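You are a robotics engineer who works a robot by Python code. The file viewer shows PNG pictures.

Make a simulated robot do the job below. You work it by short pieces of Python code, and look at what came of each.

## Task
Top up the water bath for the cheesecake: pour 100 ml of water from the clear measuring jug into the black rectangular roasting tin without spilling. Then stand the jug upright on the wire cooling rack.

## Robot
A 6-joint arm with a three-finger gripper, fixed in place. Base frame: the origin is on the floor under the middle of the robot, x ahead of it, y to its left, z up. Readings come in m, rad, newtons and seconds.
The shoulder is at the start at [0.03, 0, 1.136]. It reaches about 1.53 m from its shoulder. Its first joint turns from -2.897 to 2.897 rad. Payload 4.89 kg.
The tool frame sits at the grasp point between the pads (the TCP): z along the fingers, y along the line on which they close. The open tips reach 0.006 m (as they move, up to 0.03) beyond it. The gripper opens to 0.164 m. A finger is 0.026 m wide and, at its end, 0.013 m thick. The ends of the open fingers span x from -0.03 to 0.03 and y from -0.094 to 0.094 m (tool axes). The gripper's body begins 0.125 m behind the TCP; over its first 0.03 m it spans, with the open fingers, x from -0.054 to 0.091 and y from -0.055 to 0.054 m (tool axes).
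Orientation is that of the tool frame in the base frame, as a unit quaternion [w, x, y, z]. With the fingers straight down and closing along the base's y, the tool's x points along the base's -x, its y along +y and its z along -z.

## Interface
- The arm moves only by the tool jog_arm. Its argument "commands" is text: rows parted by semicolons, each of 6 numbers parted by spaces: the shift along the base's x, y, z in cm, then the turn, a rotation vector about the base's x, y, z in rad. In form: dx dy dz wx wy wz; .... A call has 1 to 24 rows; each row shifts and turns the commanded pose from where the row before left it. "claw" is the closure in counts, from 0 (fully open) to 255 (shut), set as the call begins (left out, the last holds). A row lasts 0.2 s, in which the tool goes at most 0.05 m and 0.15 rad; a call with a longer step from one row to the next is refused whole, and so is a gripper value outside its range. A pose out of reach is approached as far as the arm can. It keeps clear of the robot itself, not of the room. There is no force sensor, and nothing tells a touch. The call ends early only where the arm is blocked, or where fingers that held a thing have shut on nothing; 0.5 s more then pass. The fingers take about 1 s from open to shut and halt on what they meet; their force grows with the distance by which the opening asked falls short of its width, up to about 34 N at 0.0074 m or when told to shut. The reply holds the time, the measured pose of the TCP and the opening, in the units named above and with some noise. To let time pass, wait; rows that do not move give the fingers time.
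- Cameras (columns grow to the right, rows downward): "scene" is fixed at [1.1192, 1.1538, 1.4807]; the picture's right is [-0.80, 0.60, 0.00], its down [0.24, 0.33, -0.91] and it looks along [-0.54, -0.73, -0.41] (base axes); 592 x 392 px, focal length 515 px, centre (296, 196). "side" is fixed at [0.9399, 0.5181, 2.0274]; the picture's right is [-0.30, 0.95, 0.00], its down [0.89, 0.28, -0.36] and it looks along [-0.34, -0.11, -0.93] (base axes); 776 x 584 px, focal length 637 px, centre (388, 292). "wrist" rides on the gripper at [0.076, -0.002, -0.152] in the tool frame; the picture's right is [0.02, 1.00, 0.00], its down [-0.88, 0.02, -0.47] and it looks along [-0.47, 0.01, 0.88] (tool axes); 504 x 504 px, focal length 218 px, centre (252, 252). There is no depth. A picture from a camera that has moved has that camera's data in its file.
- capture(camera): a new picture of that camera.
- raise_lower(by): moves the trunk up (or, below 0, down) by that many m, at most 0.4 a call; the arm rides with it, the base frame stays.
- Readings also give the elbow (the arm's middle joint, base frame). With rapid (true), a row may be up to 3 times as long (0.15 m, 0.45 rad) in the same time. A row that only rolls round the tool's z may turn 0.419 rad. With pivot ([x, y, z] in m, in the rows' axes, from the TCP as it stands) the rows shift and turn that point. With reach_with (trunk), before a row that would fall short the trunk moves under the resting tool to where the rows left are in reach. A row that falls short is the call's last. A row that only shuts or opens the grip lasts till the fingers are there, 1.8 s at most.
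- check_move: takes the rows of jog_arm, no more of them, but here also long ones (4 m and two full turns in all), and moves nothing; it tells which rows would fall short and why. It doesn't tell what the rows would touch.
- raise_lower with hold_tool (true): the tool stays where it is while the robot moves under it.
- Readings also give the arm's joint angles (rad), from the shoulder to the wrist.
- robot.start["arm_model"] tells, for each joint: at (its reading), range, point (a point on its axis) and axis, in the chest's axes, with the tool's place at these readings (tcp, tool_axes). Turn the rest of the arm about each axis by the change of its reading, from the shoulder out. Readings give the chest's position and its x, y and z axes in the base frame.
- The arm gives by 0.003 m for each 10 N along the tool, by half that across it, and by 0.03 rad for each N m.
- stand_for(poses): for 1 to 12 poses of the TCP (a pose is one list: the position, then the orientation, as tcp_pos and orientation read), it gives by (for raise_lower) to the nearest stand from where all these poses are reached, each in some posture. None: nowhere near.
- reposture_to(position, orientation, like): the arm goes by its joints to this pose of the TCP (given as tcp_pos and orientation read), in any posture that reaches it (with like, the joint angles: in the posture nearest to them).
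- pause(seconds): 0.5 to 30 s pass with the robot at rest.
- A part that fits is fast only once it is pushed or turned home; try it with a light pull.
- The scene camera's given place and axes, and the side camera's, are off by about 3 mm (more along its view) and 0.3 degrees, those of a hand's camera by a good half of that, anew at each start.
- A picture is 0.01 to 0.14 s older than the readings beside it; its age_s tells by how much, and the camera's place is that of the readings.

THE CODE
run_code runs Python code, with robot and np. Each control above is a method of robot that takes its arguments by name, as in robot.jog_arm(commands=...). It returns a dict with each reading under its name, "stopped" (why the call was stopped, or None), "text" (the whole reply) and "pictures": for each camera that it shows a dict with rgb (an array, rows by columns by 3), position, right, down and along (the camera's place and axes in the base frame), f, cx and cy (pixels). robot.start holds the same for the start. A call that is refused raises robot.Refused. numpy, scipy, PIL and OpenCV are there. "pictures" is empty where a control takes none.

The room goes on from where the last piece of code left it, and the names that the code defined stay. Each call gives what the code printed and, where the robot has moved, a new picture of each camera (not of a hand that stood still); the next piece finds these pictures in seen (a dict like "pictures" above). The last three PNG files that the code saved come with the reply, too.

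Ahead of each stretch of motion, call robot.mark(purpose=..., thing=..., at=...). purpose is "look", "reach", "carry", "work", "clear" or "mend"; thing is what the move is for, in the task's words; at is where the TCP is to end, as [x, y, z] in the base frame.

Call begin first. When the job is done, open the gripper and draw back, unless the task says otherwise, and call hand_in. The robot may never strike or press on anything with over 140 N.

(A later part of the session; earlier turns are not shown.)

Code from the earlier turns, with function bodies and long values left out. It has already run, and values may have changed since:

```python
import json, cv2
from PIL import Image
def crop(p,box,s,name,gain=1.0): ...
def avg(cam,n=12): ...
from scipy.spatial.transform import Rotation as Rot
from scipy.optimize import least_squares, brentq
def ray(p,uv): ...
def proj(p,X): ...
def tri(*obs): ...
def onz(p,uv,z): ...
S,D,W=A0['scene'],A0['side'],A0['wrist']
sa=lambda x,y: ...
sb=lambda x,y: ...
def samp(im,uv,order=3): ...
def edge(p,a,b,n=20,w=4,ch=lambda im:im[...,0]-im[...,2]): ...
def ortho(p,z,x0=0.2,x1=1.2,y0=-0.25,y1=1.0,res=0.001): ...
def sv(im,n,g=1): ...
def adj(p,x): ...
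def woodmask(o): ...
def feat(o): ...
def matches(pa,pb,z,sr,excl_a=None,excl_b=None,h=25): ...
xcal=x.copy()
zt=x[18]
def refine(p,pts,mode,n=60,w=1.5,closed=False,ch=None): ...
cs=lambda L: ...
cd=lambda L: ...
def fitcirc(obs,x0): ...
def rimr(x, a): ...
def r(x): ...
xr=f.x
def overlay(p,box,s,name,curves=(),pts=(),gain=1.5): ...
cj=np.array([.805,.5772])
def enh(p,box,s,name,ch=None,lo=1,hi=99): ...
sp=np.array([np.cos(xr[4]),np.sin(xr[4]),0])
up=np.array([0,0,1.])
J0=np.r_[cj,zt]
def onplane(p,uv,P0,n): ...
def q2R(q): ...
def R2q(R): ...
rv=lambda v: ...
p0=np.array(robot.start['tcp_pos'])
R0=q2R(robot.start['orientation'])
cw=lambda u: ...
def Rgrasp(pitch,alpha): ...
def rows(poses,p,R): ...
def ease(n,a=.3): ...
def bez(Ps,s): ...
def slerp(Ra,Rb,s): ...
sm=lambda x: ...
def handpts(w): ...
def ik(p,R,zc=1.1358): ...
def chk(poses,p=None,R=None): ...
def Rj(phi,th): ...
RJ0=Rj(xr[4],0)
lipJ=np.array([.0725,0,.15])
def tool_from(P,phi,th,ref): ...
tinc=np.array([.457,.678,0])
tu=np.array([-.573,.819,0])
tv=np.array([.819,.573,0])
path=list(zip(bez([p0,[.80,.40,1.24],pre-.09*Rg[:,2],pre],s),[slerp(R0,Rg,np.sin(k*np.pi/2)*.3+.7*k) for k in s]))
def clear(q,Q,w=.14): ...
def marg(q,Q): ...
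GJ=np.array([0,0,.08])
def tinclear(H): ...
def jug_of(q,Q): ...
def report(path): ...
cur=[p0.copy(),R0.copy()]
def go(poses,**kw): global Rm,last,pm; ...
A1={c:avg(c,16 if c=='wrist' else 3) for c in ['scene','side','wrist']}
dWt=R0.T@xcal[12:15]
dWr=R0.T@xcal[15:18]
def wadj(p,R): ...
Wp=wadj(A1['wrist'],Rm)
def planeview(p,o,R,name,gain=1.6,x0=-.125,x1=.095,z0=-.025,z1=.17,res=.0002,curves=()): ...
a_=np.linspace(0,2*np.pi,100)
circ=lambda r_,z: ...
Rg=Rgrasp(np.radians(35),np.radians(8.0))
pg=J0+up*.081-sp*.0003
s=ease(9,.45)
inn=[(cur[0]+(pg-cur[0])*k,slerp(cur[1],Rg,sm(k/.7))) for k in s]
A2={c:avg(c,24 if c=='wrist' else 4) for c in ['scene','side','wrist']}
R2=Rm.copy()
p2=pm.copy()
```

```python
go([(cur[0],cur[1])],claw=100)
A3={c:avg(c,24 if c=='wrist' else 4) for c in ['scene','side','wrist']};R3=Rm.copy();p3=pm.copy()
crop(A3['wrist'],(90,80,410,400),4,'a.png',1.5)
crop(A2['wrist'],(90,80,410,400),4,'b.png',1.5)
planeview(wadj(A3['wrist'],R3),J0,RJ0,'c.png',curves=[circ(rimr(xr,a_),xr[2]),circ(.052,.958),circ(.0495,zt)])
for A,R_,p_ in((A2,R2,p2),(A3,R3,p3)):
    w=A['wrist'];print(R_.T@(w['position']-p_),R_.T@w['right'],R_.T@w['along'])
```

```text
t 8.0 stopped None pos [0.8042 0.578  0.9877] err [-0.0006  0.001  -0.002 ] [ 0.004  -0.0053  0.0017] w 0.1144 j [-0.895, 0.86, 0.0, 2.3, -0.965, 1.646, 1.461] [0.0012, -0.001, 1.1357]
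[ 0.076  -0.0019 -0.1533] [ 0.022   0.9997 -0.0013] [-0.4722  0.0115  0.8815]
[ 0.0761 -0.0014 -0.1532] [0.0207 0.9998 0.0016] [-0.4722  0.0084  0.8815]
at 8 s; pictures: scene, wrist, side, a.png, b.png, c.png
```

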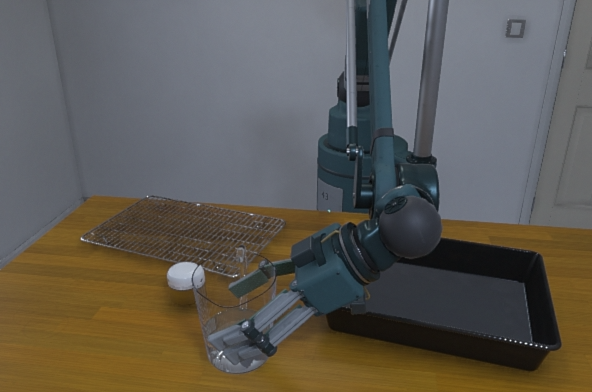

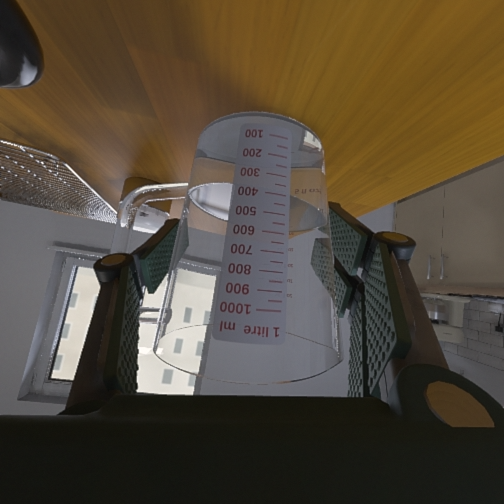

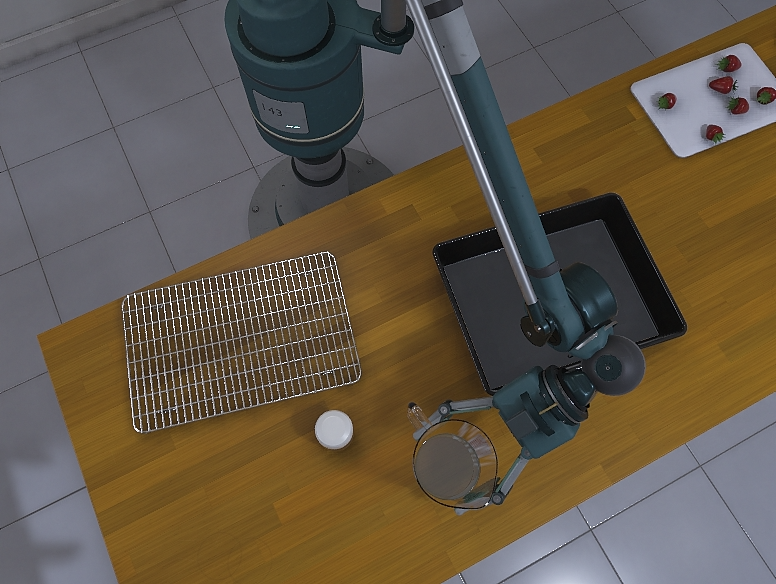

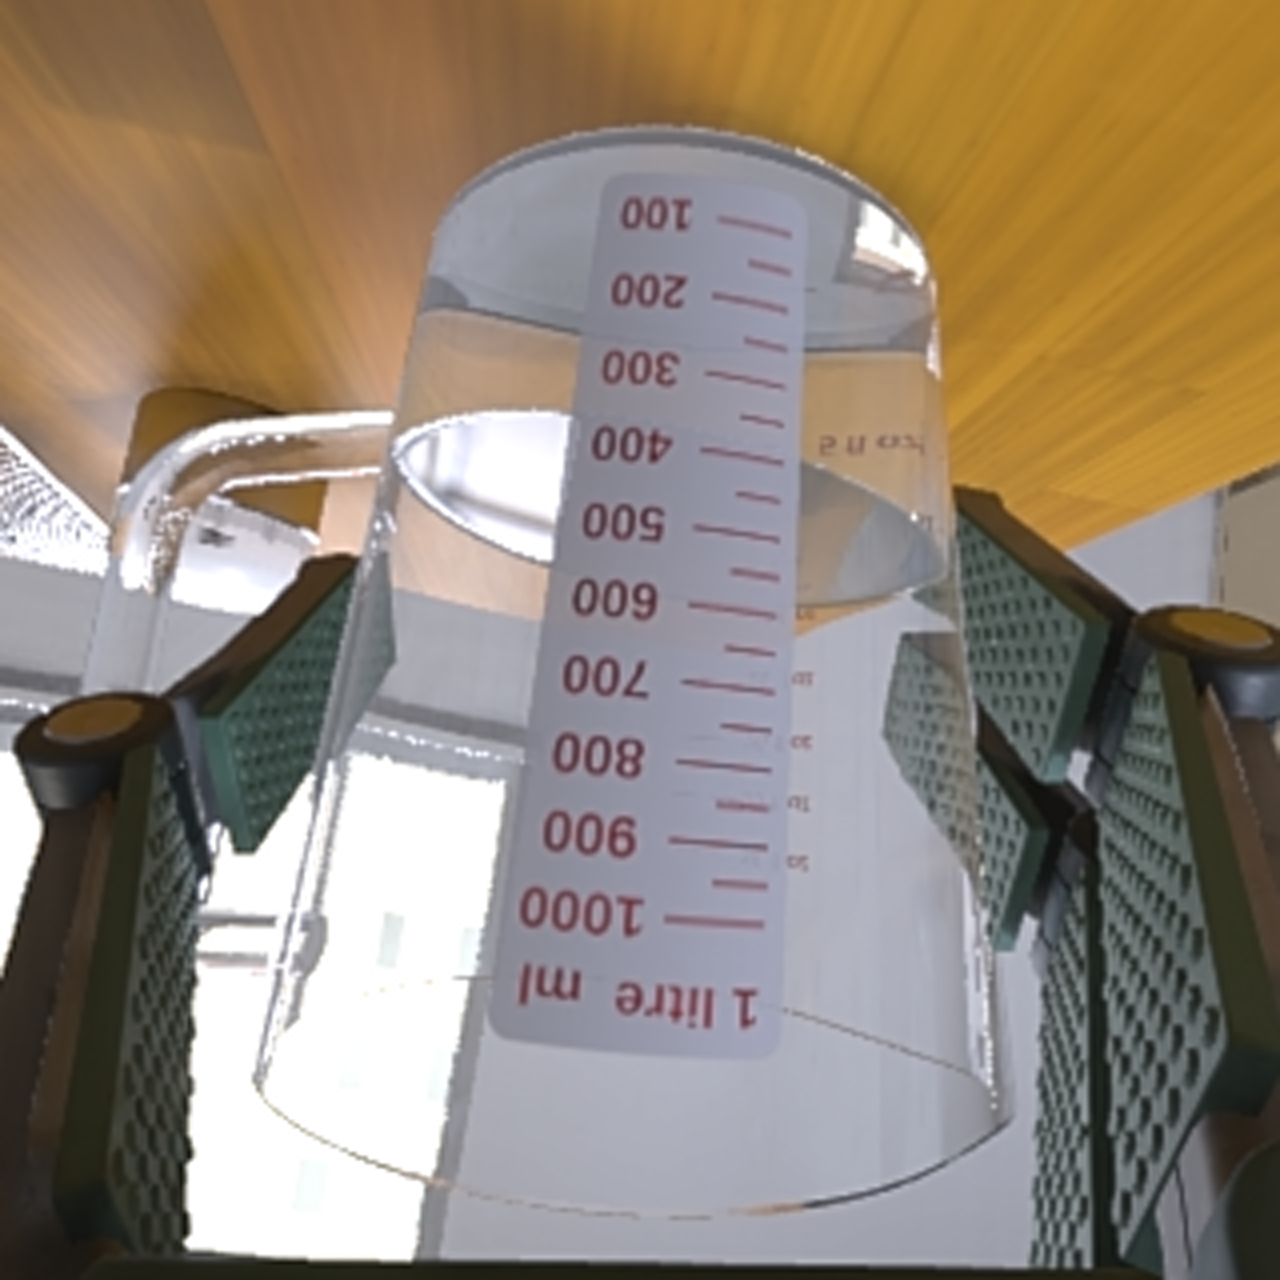

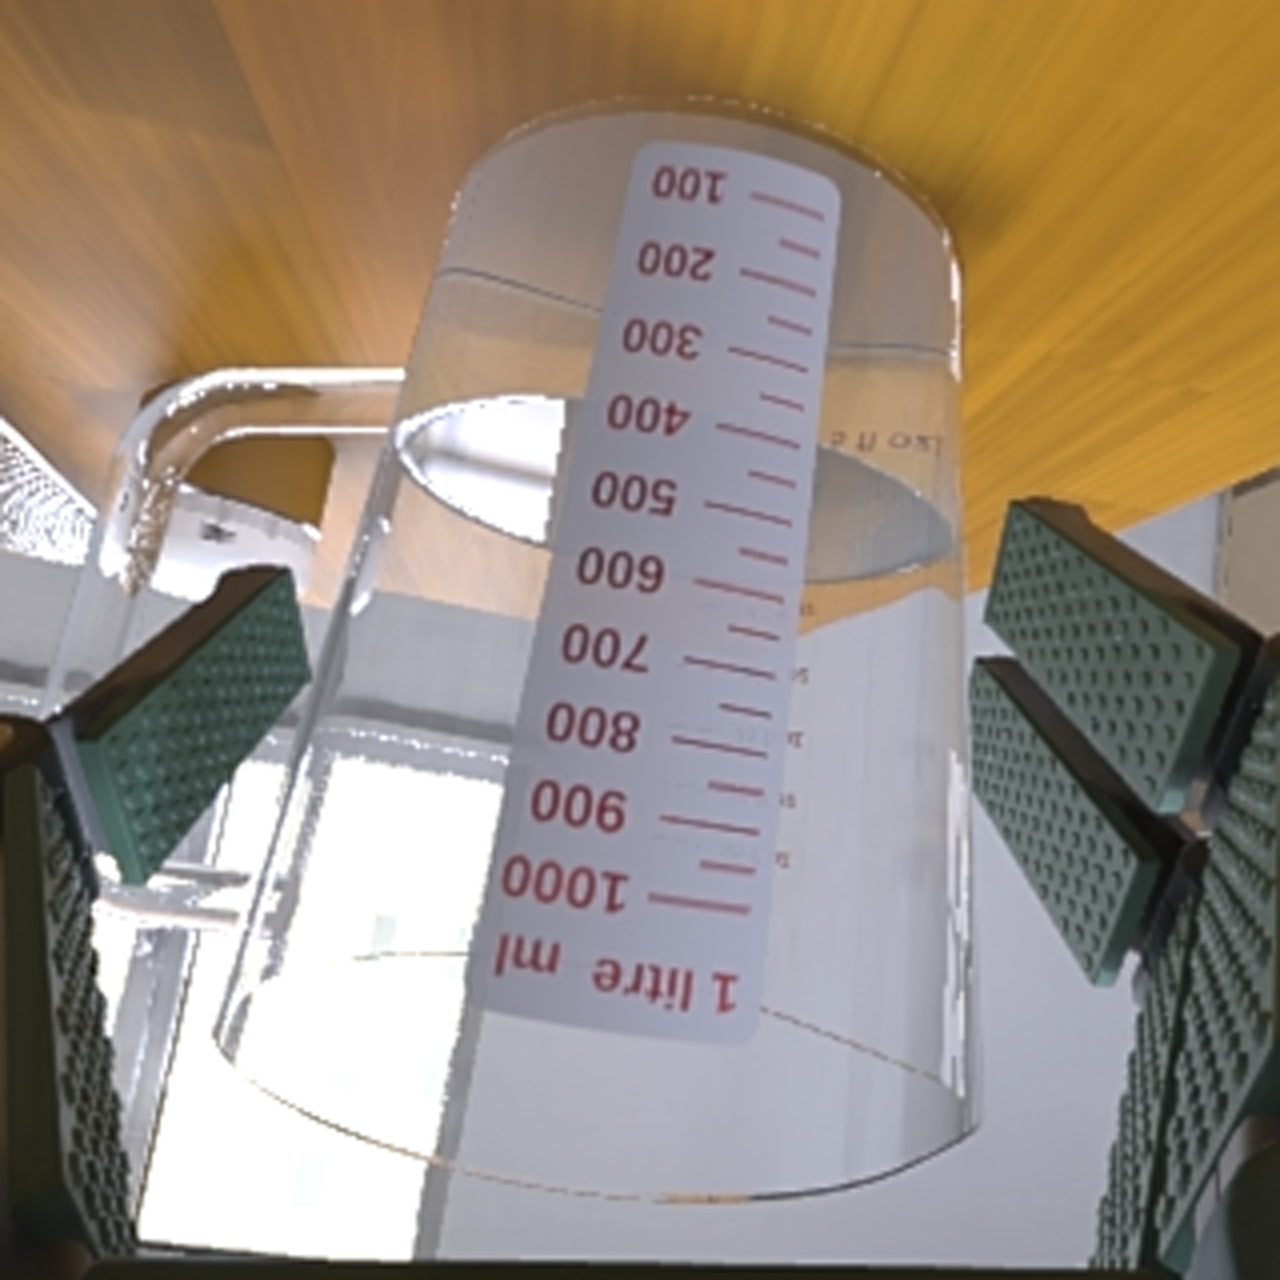

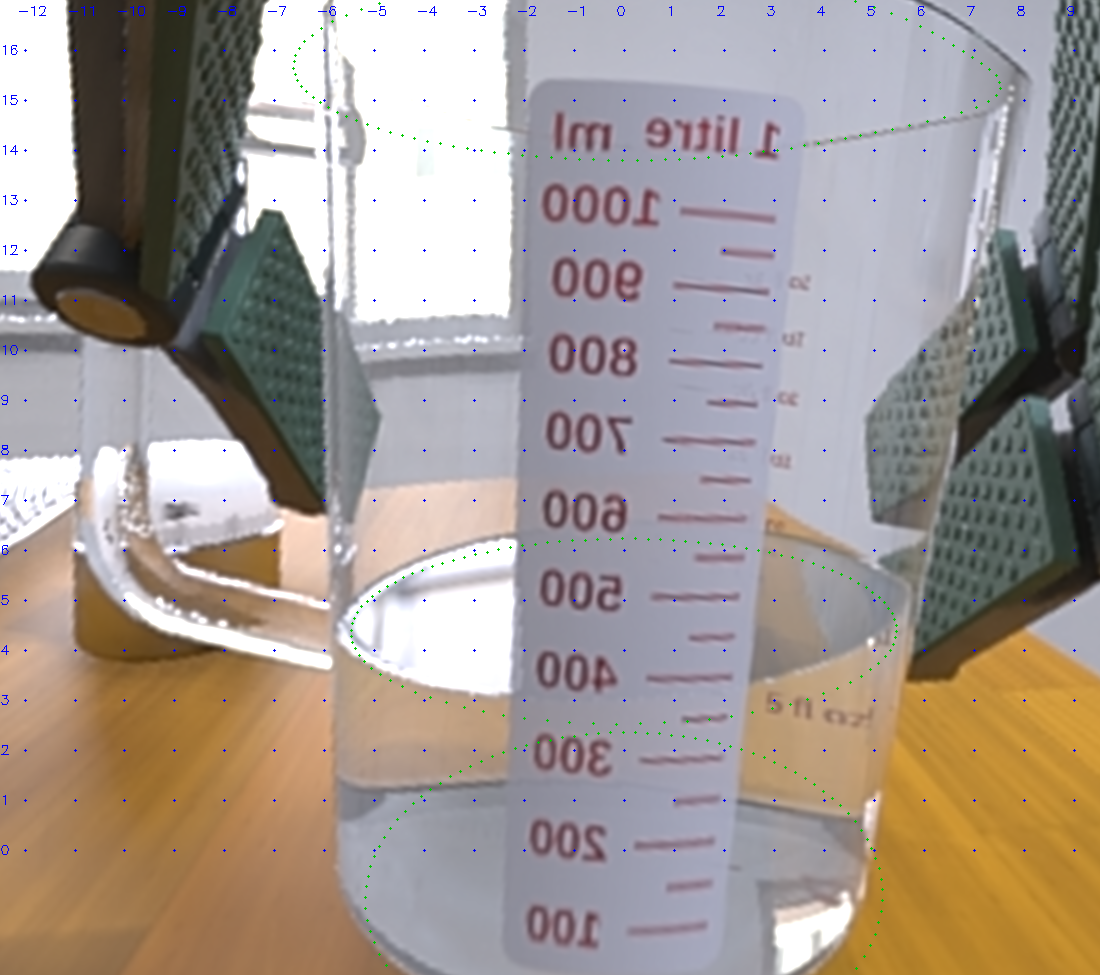

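```python
c4=lambda L:np.array(L,float)/4+[90,80]
t2={100:[(752,196),(824,217)],200:[(740,271),(816,294)],300:[(728,349),(808,370)],400:[(716,425),(800,446)],500:[(705,503),(792,523)],600:[(694,581),(784,600)],700:[(683,659),(776,677)],800:[(671,739),(768,754)],900:[(660,818),(760,832)],1000:[(648,898),(751,910)]}
t3={100:[(717,218),(792,235)],200:[(712,295),(788,311)],300:[(706,373),(786,387)],400:[(700,450),(784,463)],500:[(694,527),(781,539)],600:[(688,605),(777,615)],700:[(682,683),(775,691)],800:[(676,761),(772,769)],900:[(669,840),(768,846)],1000:[(664,918),(765,924)]}
redn=lambda im:(im[...,0]-im[...,1])/im[...,0].clip(20)-.004*im[...,1]
def ticks(p,T,conv=c4):
    out={}
    g=p['rgb'][...,1]
    for v,e in T.items():
        e=conv(e);t=(e[1]-e[0]);Ln=np.linalg.norm(t);t/=Ln
        q=refine(p,[e[0]+2.5*t,e[1]-2.5*t],'dark',15,2.,ch=lambda im:im[...,1])
        m=q.mean(0);d=np.linalg.svd(q-m)[2][0];d*=np.sign(d@t);en=[]
        for sg in(-1,1):
            s=sg*(Ln/2+np.arange(-2.5,2.5,.05));pr=samp(g,m+s[:,None]*d);en.append(m+s[np.gradient(pr).argmax()]*d)
        out[v]=np.array(en)
    return out
W2=wadj(A2['wrist'],R2);W3=wadj(A3['wrist'],R3)
T2=ticks(W2,t2);T3=ticks(W3,t3)
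rim2=np.vstack([refine(W2,c4([(222,1052),(280,1098),(360,1138),(440,1162)]),'dark',10,ch=lambda im:im[...,2]),refine(W2,c4([(470,1171),(560,1189),(660,1199),(760,1197),(860,1180),(930,1152),(972,1130)]),'dark',25,ch=lambda im:im[...,2])])
rim2f=refine(W2,c4([(770,1010),(850,1042),(930,1080)]),'dark',8,ch=lambda im:im[...,2])
rim3=np.vstack([refine(W3,c4([(265,1098),(330,1145),(400,1172),(440,1184)]),'dark',10,ch=lambda im:im[...,2]),refine(W3,c4([(480,1195),(560,1208),(660,1216),(770,1211),(870,1191),(950,1158),(1000,1127)]),'dark',25,ch=lambda im:im[...,2])])
rim3f=refine(W3,c4([(790,1010),(870,1038),(950,1070)]),'dark',8,ch=lambda im:im[...,2])
bot2=c4([(462,190),(510,135),(560,112),(620,99),(690,97),(760,110),(820,135),(880,172),(930,215)])
bot3=c4([(445,215),(500,163),(550,140),(610,128),(680,125),(750,137),(805,155),(870,195),(915,240)])
def pose6(x,o=J0,R=RJ0): Q=rv(x[3:6])@R; return o+R@GJ+x[:3]-Q@GJ,Q
def injug(p,o,R):
    q=dict(p);q['position']=R.T@(p['position']-o)
    for k in('right','down','along'):q[k]=R.T@p[k]
    return q
def curvedist(p,C,uv):
    U=proj(p,C);d=uv[:,None]-U[None,:-1];t=np.diff(U,axis=0);i=(np.linalg.norm(d-t/2,axis=2)).argmin(1)
    dd=d[np.arange(len(uv)),i];tt=t[i]/np.linalg.norm(t[i],axis=1)[:,None];return dd[:,0]*tt[:,1]-dd[:,1]*tt[:,0]
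af=np.linspace(-np.pi,np.pi,361);HR=xr[2]-zt
ring=lambda r_,h:np.c_[r_*np.cos(af),r_*np.sin(af),0*af+h]
rimC=ring(rimr(xr,af+xr[4]),HR)
def hvol(V,r0,k,zf): return zf+((r0**3+3*k*V*1e-6/np.pi)**(1/3)-r0)/k
def tickX(g):
    r0,k,zf,tw,a1,a2,b1,b2=g;o=[]
    for v in t2:
        h=hvol(v,r0,k,zf);r_=r0+k*(h-zf)+tw
        for a in(a1+b1*(h-.06),a2+b2*(h-.06)):o.append((r_*np.cos(a),r_*np.sin(a),h))
    return np.array(o)
def rr(x):
    g=x[12:];o=[]
    for p,xx,T,rm,rf,bt in((W2,x[:6],T2,rim2,rim2f,bot2),(W3,x[6:12],T3,rim3,rim3f,bot3)):
        q=injug(p,*pose6(xx))
        o+=[((proj(q,tickX(g))-np.vstack(list(T.values())))/[.4,.2]).ravel(),curvedist(q,rimC,rm)/.7,curvedist(q,rimC,rf)/1.5,curvedist(q,ring(g[0]+g[3]-.0005,.0005),bt)/1.]
    o+=[x[:3]/.002,x[3:5]/.005,[x[5]/.01,(g[0]+g[1]*(HR-g[2])+g[3]/2-.0615)/.0002,(g[3]-.0022)/.0005,g[6]/.5,g[7]/.5]]
    return np.concatenate(o)
f=least_squares(rr,np.r_[np.zeros(12),.049,.075,.003,.002,1.45,1.25,0,0],x_scale=.001);xj=f.x;gj=xj[12:]
print(xj[:6],xj[6:12],gj,np.std(f.fun));print(np.sqrt(np.diag(np.linalg.inv(f.jac.T@f.jac))));print(f.fun.round(1))
print([ (v,round(hvol(v,*gj[:3]),4)) for v in(280,300,380,400,1000)])
q2=injug(W2,*pose6(xj[:6]));q3=injug(W3,*pose6(xj[6:12]))
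rin=lambda h:gj[0]+gj[1]*(h-gj[2])
h=hvol(380,*gj[:3])
overlay(q2,(180,160,340,240),9,'a.png',curves=[ring(rin(h),h)[::3]])
overlay(q3,(130,100,350,400),4,'b.png',curves=[rimC[::2],tickX(gj),ring(gj[0],gj[2])[::3]])
enh(W2,(210,165,320,210),12,'c.png',None,10,85)
```

```text
[-0.002  -0.0001  0.002  -0.0021  0.0003 -0.001 ] [ 0.0007 -0.0002  0.0046 -0.0491  0.0407  0.0259] [0.0483 0.079  0.0017 0.0026 1.4542 1.2292 0.0368 0.0247] 0.5461232257851719
[0.0003 0.0002 0.0001 0.0024 0.002  0.0083 0.0003 0.0002 0.0001 0.0026 0.0022 0.0089 0.0002 0.002  0.0002 0.0003 0.0094 0.0095 0.0486 0.0591]
[-0.2 -0.7 -0.  -0.3 -0.2  0.3 -0.1  0.6 -0.1 -0.2  0.   0.   0.4  0.9 -0.2  0.7  1.1  0.3 -0.2 -0.2  0.2  0.5 -0.3 -0.1 -0.5  0.5 -0.3  0.7 -0.2 -0.9 -0.2
 -1.1  0.1 -0.4 -0.5 -0.6  0.1  0.3  0.7  0.2  0.3  0.1 -0.2 -0.6 -0.6 -0.7 -0.7 -0.7 -0.6  0.8  0.6  0.6  0.6  0.7  0.9  0.2  0.7  0.   0.8 -0.1 -0.2 -0.3
 -0.6 -0.5 -0.6 -0.4 -0.2 -0.2  0.   0.2  0.  -0.  -0.2  0.2  0.4  0.4  0.2  0.1  0.1 -0.   0.   0.3  0.3  0.  -0.1 -0.2 -0.5 -0.   1.2  2.   1.   0.3 -0.9
 -0.3 -0.6 -0.4 -0.1  0.4  0.5  0.2 -0.1  1.  -0.1 -0.5  0.7 -0.6  0.3  0.6 -0.3 -0.1 -0.1 -0.4  0.3  0.6  0.4 -0.1  0.8 -0.8  0.8 -0.4 -0.5 -0.2 -1.2  0.6
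 -0.4  0.2 -0.2 -0.5  0.3  0.7  0.2  0.6  0.  -0.4 -0.6 -0.8 -0.7 -0.7 -0.7 -0.7  0.4  0.4  0.4  0.5  0.6  1.1  0.6  0.7  1.6  0.9  1.  -1.1 -0.5 -0.5 -0.5
 -0.5 -0.5 -0.3 -0.2 -0.   0.2  0.3  0.1 -0.1 -0.2  0.4  0.4  0.3  0.2  0.2  0.  -0.   0.1  0.6  0.1 -0.7 -0.8 -1.2 -0.7 -0.3  0.8  0.4 -1.  -0.1  1.  -0.4
  0.1 -0.1 -1.1  0.8  0.1  0. ]
[(280, np.float64(0.0378)), (300, np.float64(0.0402)), (380, np.float64(0.0498)), (400, np.float64(0.0521)), (1000, np.float64(0.1157))]
at 8 s; pictures: a.png, b.png, c.png
```

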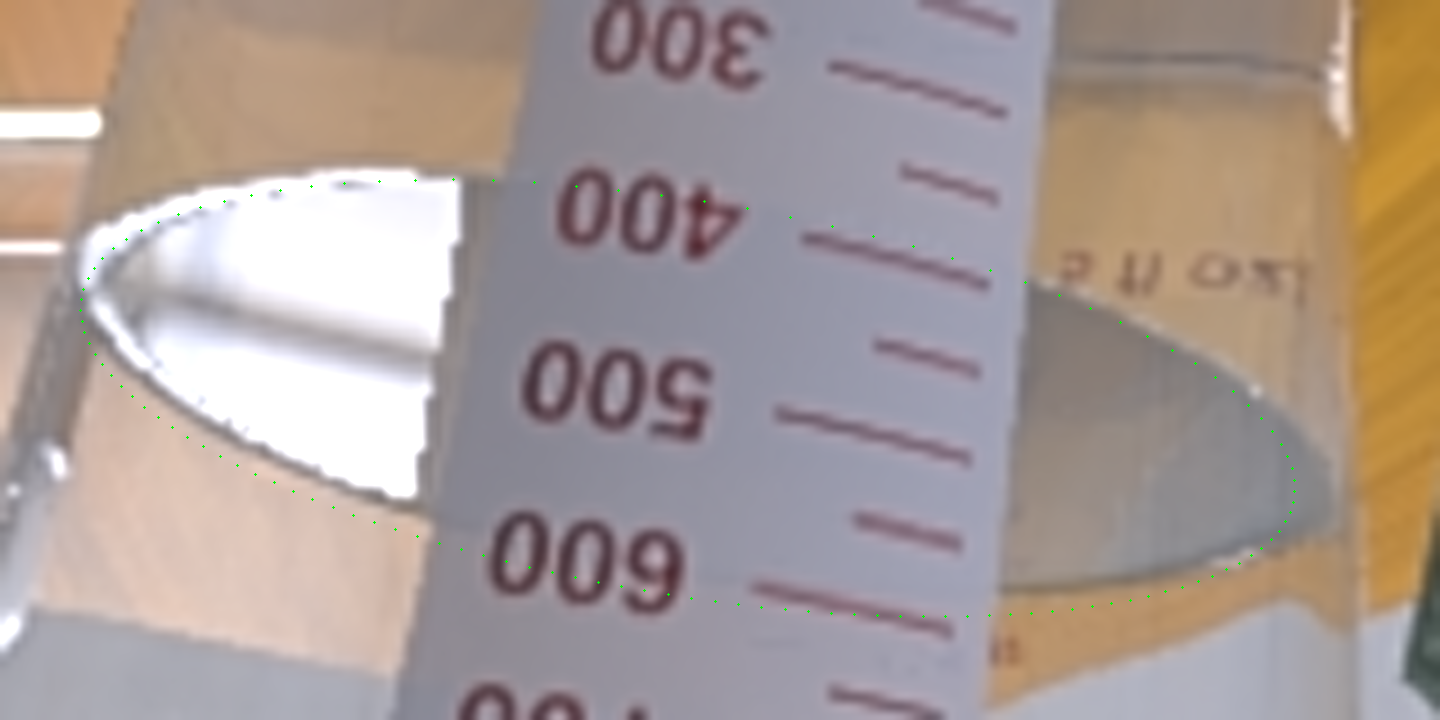

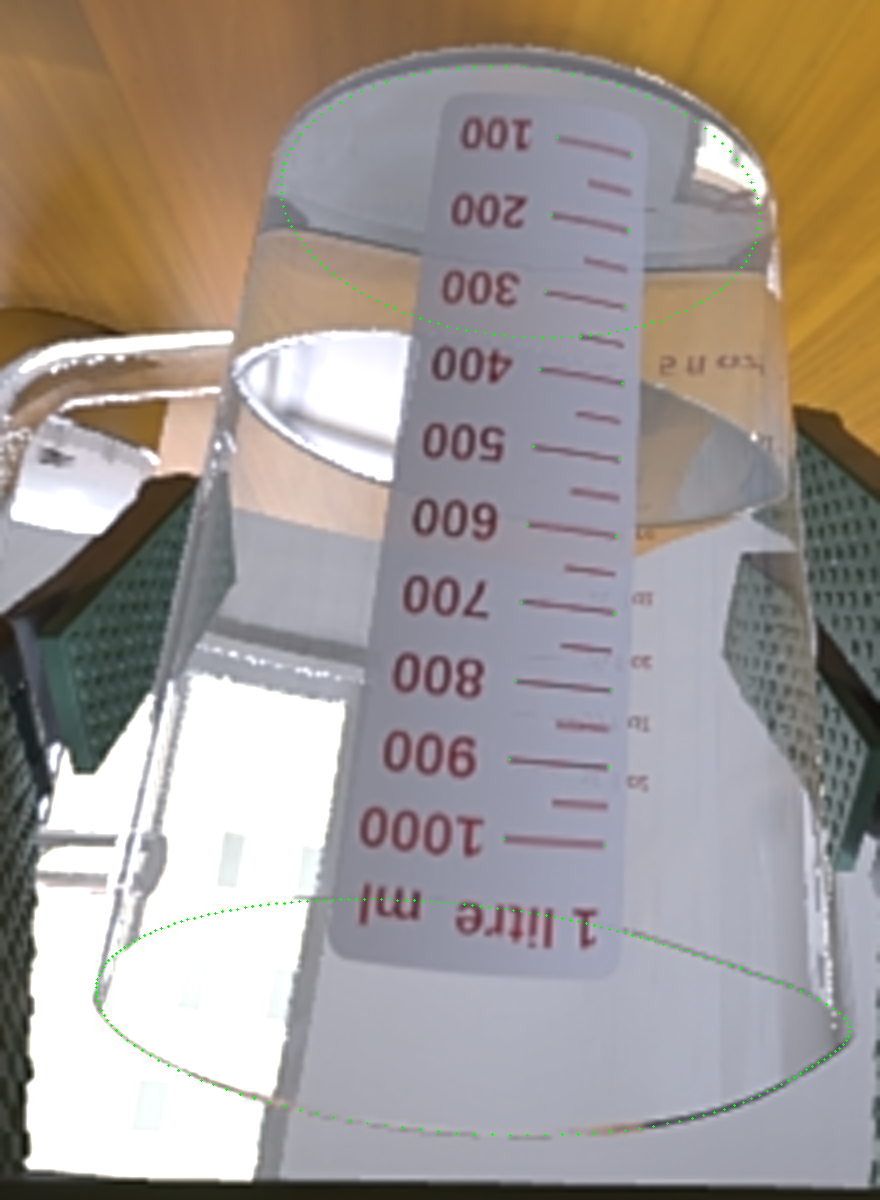

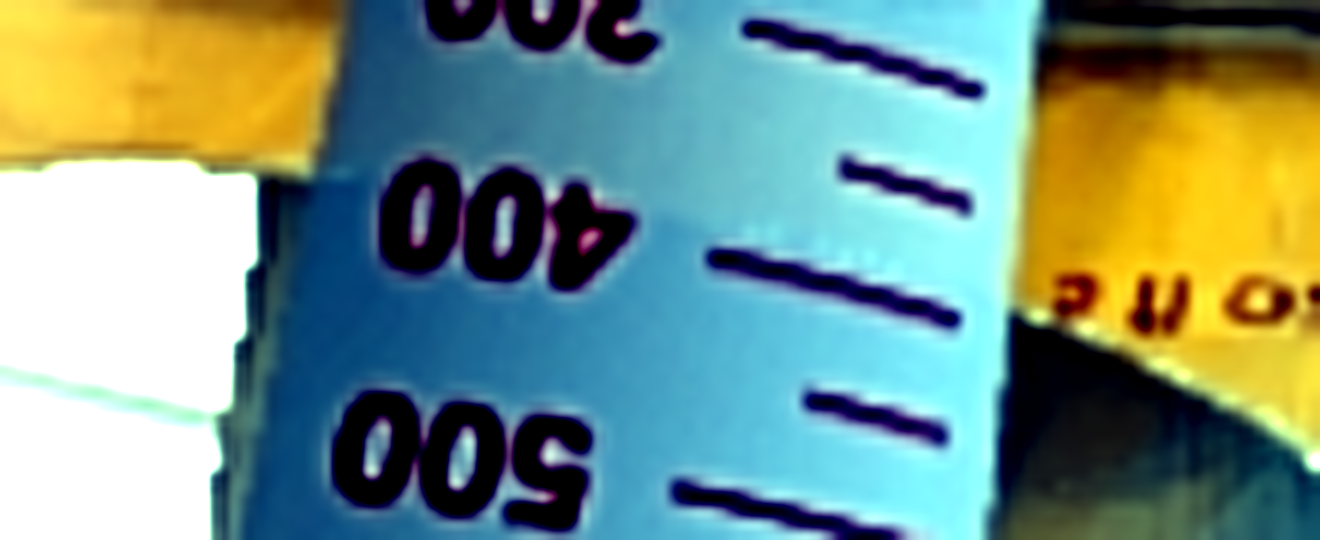

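```python
hh=np.linspace(gj[2],HR,301);hm=(hh[1:]+hh[:-1])/2;dh=hh[1]-hh[0]
def vol(n,d):
    # volume (ml) of plain frustum below the plane n.x=d in jug frame
    s=np.hypot(n[0],n[1])+1e-9;r_=rin(hm);c=np.clip((d-n[2]*hm)/s/r_,-1,1)
    return (r_**2*(np.pi-np.arccos(c)+c*np.sqrt(1-c*c))).sum()*dh*1e6
am=np.linspace(-1,1,81)
def volsp(n,d):
    A,H=np.meshgrid(am,hm);e=xr[5]*np.exp(-(A/xr[6])**2)*H/HR;v=0
    for k in(.1,.3,.5,.7,.9):
        r_=rin(H)+k*e;v+=((n[0]*r_*np.cos(A)+n[1]*r_*np.sin(A)+n[2]*H<d)*r_*e*.2).sum()*dh*(am[1]-am[0])
    return vol(n,d)+v*1e6
for th in range(54,76,1):
    n=np.array([-np.sin(np.radians(th)),0,np.cos(np.radians(th))])
    print(th,round(vol(n,n@[rin(HR),0,HR])),round(vol(n,n@[rin(HR)+.0114,0,HR])),round(volsp(n,n@[rin(HR)+.0114,0,HR])))
o3,RJ3=pose6(xj[6:12])
tJ=RJ3.T@(p3-o3);RJt=RJ3.T@R3;print(tJ)
PHI=100;L=tinc+up*1.028-tu*.0+tv*.025
TH1=50
Rp=Rj(np.radians(PHI),np.radians(TH1));Ge=L+up*.045+Rp@(GJ-lipJ)
oc,Rc=jug_of(*cur);G0=oc+Rc@GJ
def pose_G(g,R): return g+R@(tJ-GJ),R@RJt
s=ease(24,.35);Gs=bez([G0,G0+up*.14,[.71,.59,1.112],Ge],s)
ph0=np.arctan2(Rc[1,0],Rc[0,0]);th0=np.arcsin(-Rc[2,0]);E0=Rot.from_matrix(Rj(ph0,th0).T@Rc).as_rotvec()
carry=[pose_G(g,Rj(ph0+(np.radians(PHI)-ph0)*sm((k-.05)/.95),th0+(np.radians(TH1)-th0)*sm((t-.22)/.78))@rv(E0*(1-k))) for g,k,t in zip(Gs,s,np.arange(1,25)/24)]
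report(carry);print(chk(carry+[tool_from(L,PHI,64,lipJ),tool_from(L,PHI,76,lipJ)][:0],*cur))
```

```text
54 570 433 461
55 545 407 435
56 520 381 409
57 494 356 383
58 469 332 358
59 444 308 334
60 419 284 310
61 395 262 287
62 371 240 265
63 348 218 243
64 325 198 222
65 303 178 202
66 281 160 183
67 260 141 164
68 239 124 146
69 219 108 129
70 199 93 113
71 181 78 97
72 162 65 83
73 145 52 69
74 128 41 56
75 112 31 45
[0.0002 0.0018 0.0744]
[0.8048 0.577  0.9904] [ 51.4  47.4 -22.6 -55.9  81.7 102. ] marg 34.6 tilt 4.0 clr 0.071 0.013
[0.8048 0.577  0.9939] [ 51.4  47.2 -22.4 -55.9  81.8 101.8] marg 34.6 tilt 4.0 clr 0.071 0.017
[0.8046 0.577  1.001 ] [ 51.4  46.8 -21.9 -55.8  82.1 101.5] marg 34.6 tilt 4.0 clr 0.071 0.024
[0.8039 0.5771 1.0121] [ 51.4  46.2 -21.3 -55.7  82.5 101. ] marg 34.6 tilt 4.0 clr 0.07 0.035
[0.8019 0.5774 1.0269] [ 51.5  45.1 -20.5 -55.7  82.7 100.2] marg 34.5 tilt 4.0 clr 0.07 0.05
[0.7974 0.5779 1.0448] [ 51.8  43.7 -19.7 -55.8  82.7  99. ] marg 32.2 tilt 4.2 clr 0.066 0.064
[0.7882 0.5788 1.0637] [ 52.3  41.9 -19.1 -56.1  82.6  97.1] marg 29.0 tilt 5.1 clr 0.058 0.079
[0.7728 0.5802 1.0803] [ 53.2  39.8 -19.  -56.5  82.1  94.7] marg 25.4 tilt 6.7 clr 0.051 0.095
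[0.7523 0.5819 1.0912] [ 54.4  37.7 -19.4 -57.1  81.3  92.2] marg 22.3 tilt 8.7 clr 0.045 0.095
[0.7298 0.5834 1.097 ] [ 55.7  35.8 -20.3 -57.9  80.3  89.6] marg 20.3 tilt 11.3 clr 0.042 0.092
[0.7066 0.5846 1.0993] [ 57.2  34.1 -21.4 -59.   79.2  86.8] marg 18.9 tilt 14.3 clr 0.038 0.076
[0.6834 0.5857 1.0996] [ 58.7  32.5 -22.8 -60.3  78.1  83.9] marg 18.1 tilt 17.5 clr 0.035 0.062
[0.6602 0.5865 1.0986] [ 60.3  31.1 -24.2 -61.8  77.   81.1] marg 17.6 tilt 21.0 clr 0.032 0.053
[0.6372 0.5872 1.0967] [ 61.9  29.9 -25.7 -63.5  76.1  78.5] marg 16.4 tilt 24.7 clr 0.029 0.049
[0.6142 0.5878 1.0944] [ 63.7  28.9 -27.3 -65.3  75.5  76.1] marg 12.2 tilt 28.3 clr 0.027 0.054
[0.5913 0.5882 1.0918] [ 65.4  28.1 -28.8 -67.1  75.2  74. ] marg 9.1 tilt 32.0 clr 0.027 0.063
[0.569  0.5886 1.089 ] [ 67.2  27.5 -30.3 -68.7  75.4  72.2] marg 6.3 tilt 35.5 clr 0.028 0.067
[0.5484 0.5889 1.0864] [ 69.   27.3 -31.6 -70.   76.2  70.7] marg 4.4 tilt 38.9 clr 0.03 0.073
[0.5303 0.5891 1.0841] [ 70.5  27.4 -32.7 -71.   77.5  69.4] marg 3.7 tilt 41.9 clr 0.033 0.062
[0.5156 0.5892 1.0823] [ 71.9  27.7 -33.6 -71.6  79.   68.3] marg 3.5 tilt 44.6 clr 0.036 0.055
[0.5048 0.5892 1.081 ] [ 72.8  28.1 -34.2 -71.9  80.5  67.3] marg 4.0 tilt 46.8 clr 0.038 0.053
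[0.4979 0.5893 1.0802] [ 73.5  28.5 -34.6 -72.1  81.6  66.5] marg 4.6 tilt 48.5 clr 0.04 0.051
[0.4945 0.5892 1.0798] [ 73.8  28.7 -34.8 -72.2  82.4  66. ] marg 5.2 tilt 49.6 clr 0.04 0.05
[0.4938 0.5892 1.0798] [ 73.9  28.8 -34.9 -72.3  82.6  65.8] marg 5.4 tilt 50.0 clr 0.041 0.05
every row is in reach
at 8 s; pictures: scene, wrist, side
```

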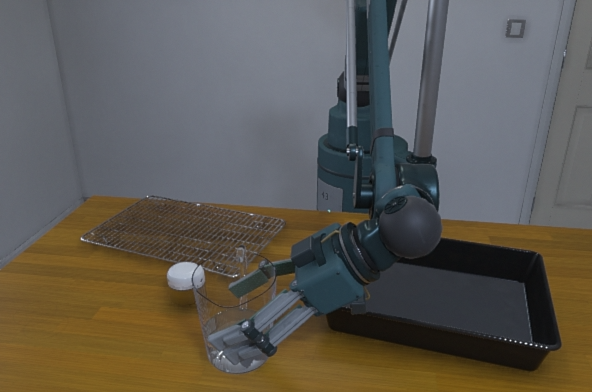

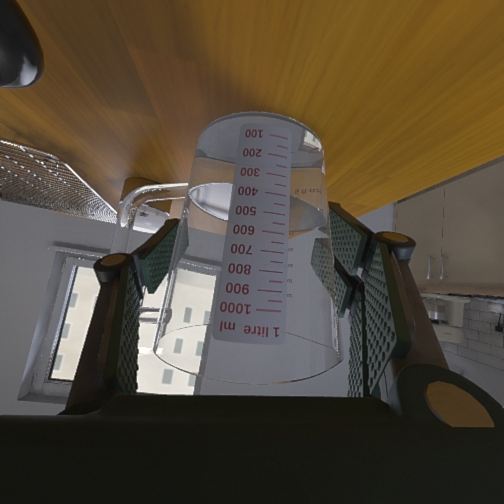

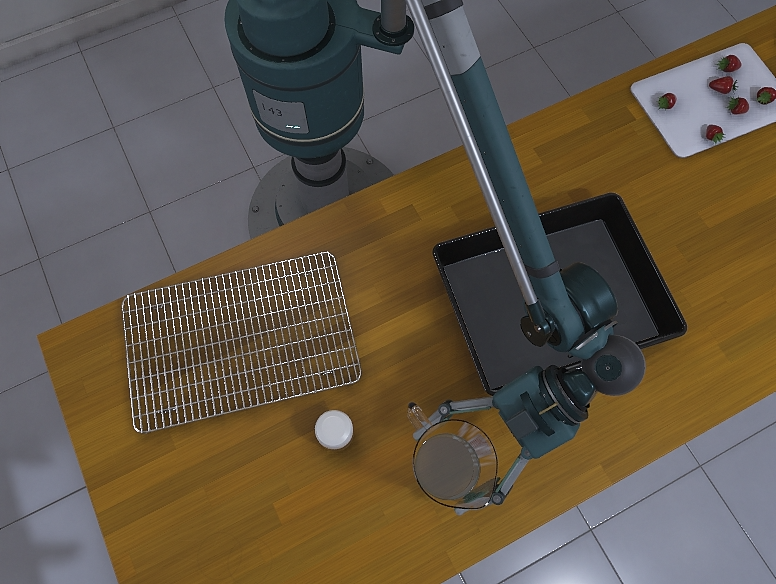

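```python
L=tinc+up*1.03+tu*.005+tv*.033;TH1=51
Rp=Rj(np.radians(PHI),np.radians(TH1));Ge=L+up*.035+Rp@(GJ-lipJ)
Gs=bez([G0,G0+up*.14,[.71,.59,1.115],Ge],s)
carry=[pose_G(g,Rj(ph0+(np.radians(PHI)-ph0)*sm((k-.05)/.95),th0+(np.radians(TH1)-th0)*sm((t-.22)/.78))@rv(E0*(1-k))) for g,k,t in zip(Gs,s,np.arange(1,25)/24)]
report(carry[10::2]+[tool_from(L,PHI,t,lipJ) for t in(58,62,68)])
c=chk(carry,*cur);print(c)
if c.startswith('every'):
    robot.mark(purpose='carry',thing='clear measuring jug',at=carry[-1][0].tolist())
    go(carry)
    A4={c:avg(c,16 if c=='wrist' else 8) for c in ['scene','side','wrist']};R4=Rm.copy();p4=pm.copy()
    crop(A4['wrist'],(90,80,410,400),4,'a.png',1.5)
    crop(A4['scene'],(300,130,570,380),5,'b.png',1.8)
    crop(A4['side'],(420,170,700,400),5,'c.png',1.8)
```

```text
[0.708  0.5862 1.0994] [ 57.2  34.3 -21.3 -59.   79.4  86.5] marg 18.9 tilt 14.5 clr 0.039 0.076
[0.662  0.5893 1.0979] [ 60.3  31.5 -24.1 -61.8  77.3  80.8] marg 17.8 tilt 21.4 clr 0.031 0.052
[0.6164 0.592  1.0926] [ 63.7  29.5 -27.2 -65.3  75.8  75.7] marg 13.9 tilt 28.9 clr 0.026 0.05
[0.5717 0.5945 1.0858] [ 67.3  28.4 -30.4 -68.8  75.8  71.8] marg 9.1 tilt 36.2 clr 0.026 0.067
[0.5335 0.5964 1.0795] [ 70.6  28.5 -32.8 -71.2  77.9  68.9] marg 6.8 tilt 42.7 clr 0.031 0.059
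[0.5083 0.5976 1.0753] [ 72.8  29.4 -34.3 -72.2  80.9  66.8] marg 7.5 tilt 47.8 clr 0.036 0.046
[0.4982 0.598  1.0737] [ 73.8  30.1 -35.  -72.5  82.8  65.4] marg 8.5 tilt 50.6 clr 0.039 0.043
[0.4972 0.5998 1.0512] [ 74.3  34.1 -37.7 -74.6  86.1  62.3] marg 11.5 tilt 58.0 clr 0.024 0.017
[0.4969 0.6015 1.0583] [ 74.5  34.7 -37.7 -75.6  88.2  59.1] marg 11.5 tilt 62.0 clr 0.029 0.023
[0.4963 0.605  1.0687] [ 74.8  35.8 -37.7 -77.5  91.2  54.3] marg 11.2 tilt 68.0 clr 0.037 0.032
every row is in reach
t 13.2 stopped None pos [0.4968 0.5977 1.0743] err [-0.0007 -0.0003  0.0007] [ 0.0012 -0.0013  0.0012] w 0.1144 j [-1.288, 0.59, 0.0, 2.574, -1.251, 1.637, 0.557] [0.0013, -0.0009, 1.1358]
at 14 s; pictures: scene, wrist, side, a.png, b.png, c.png
```

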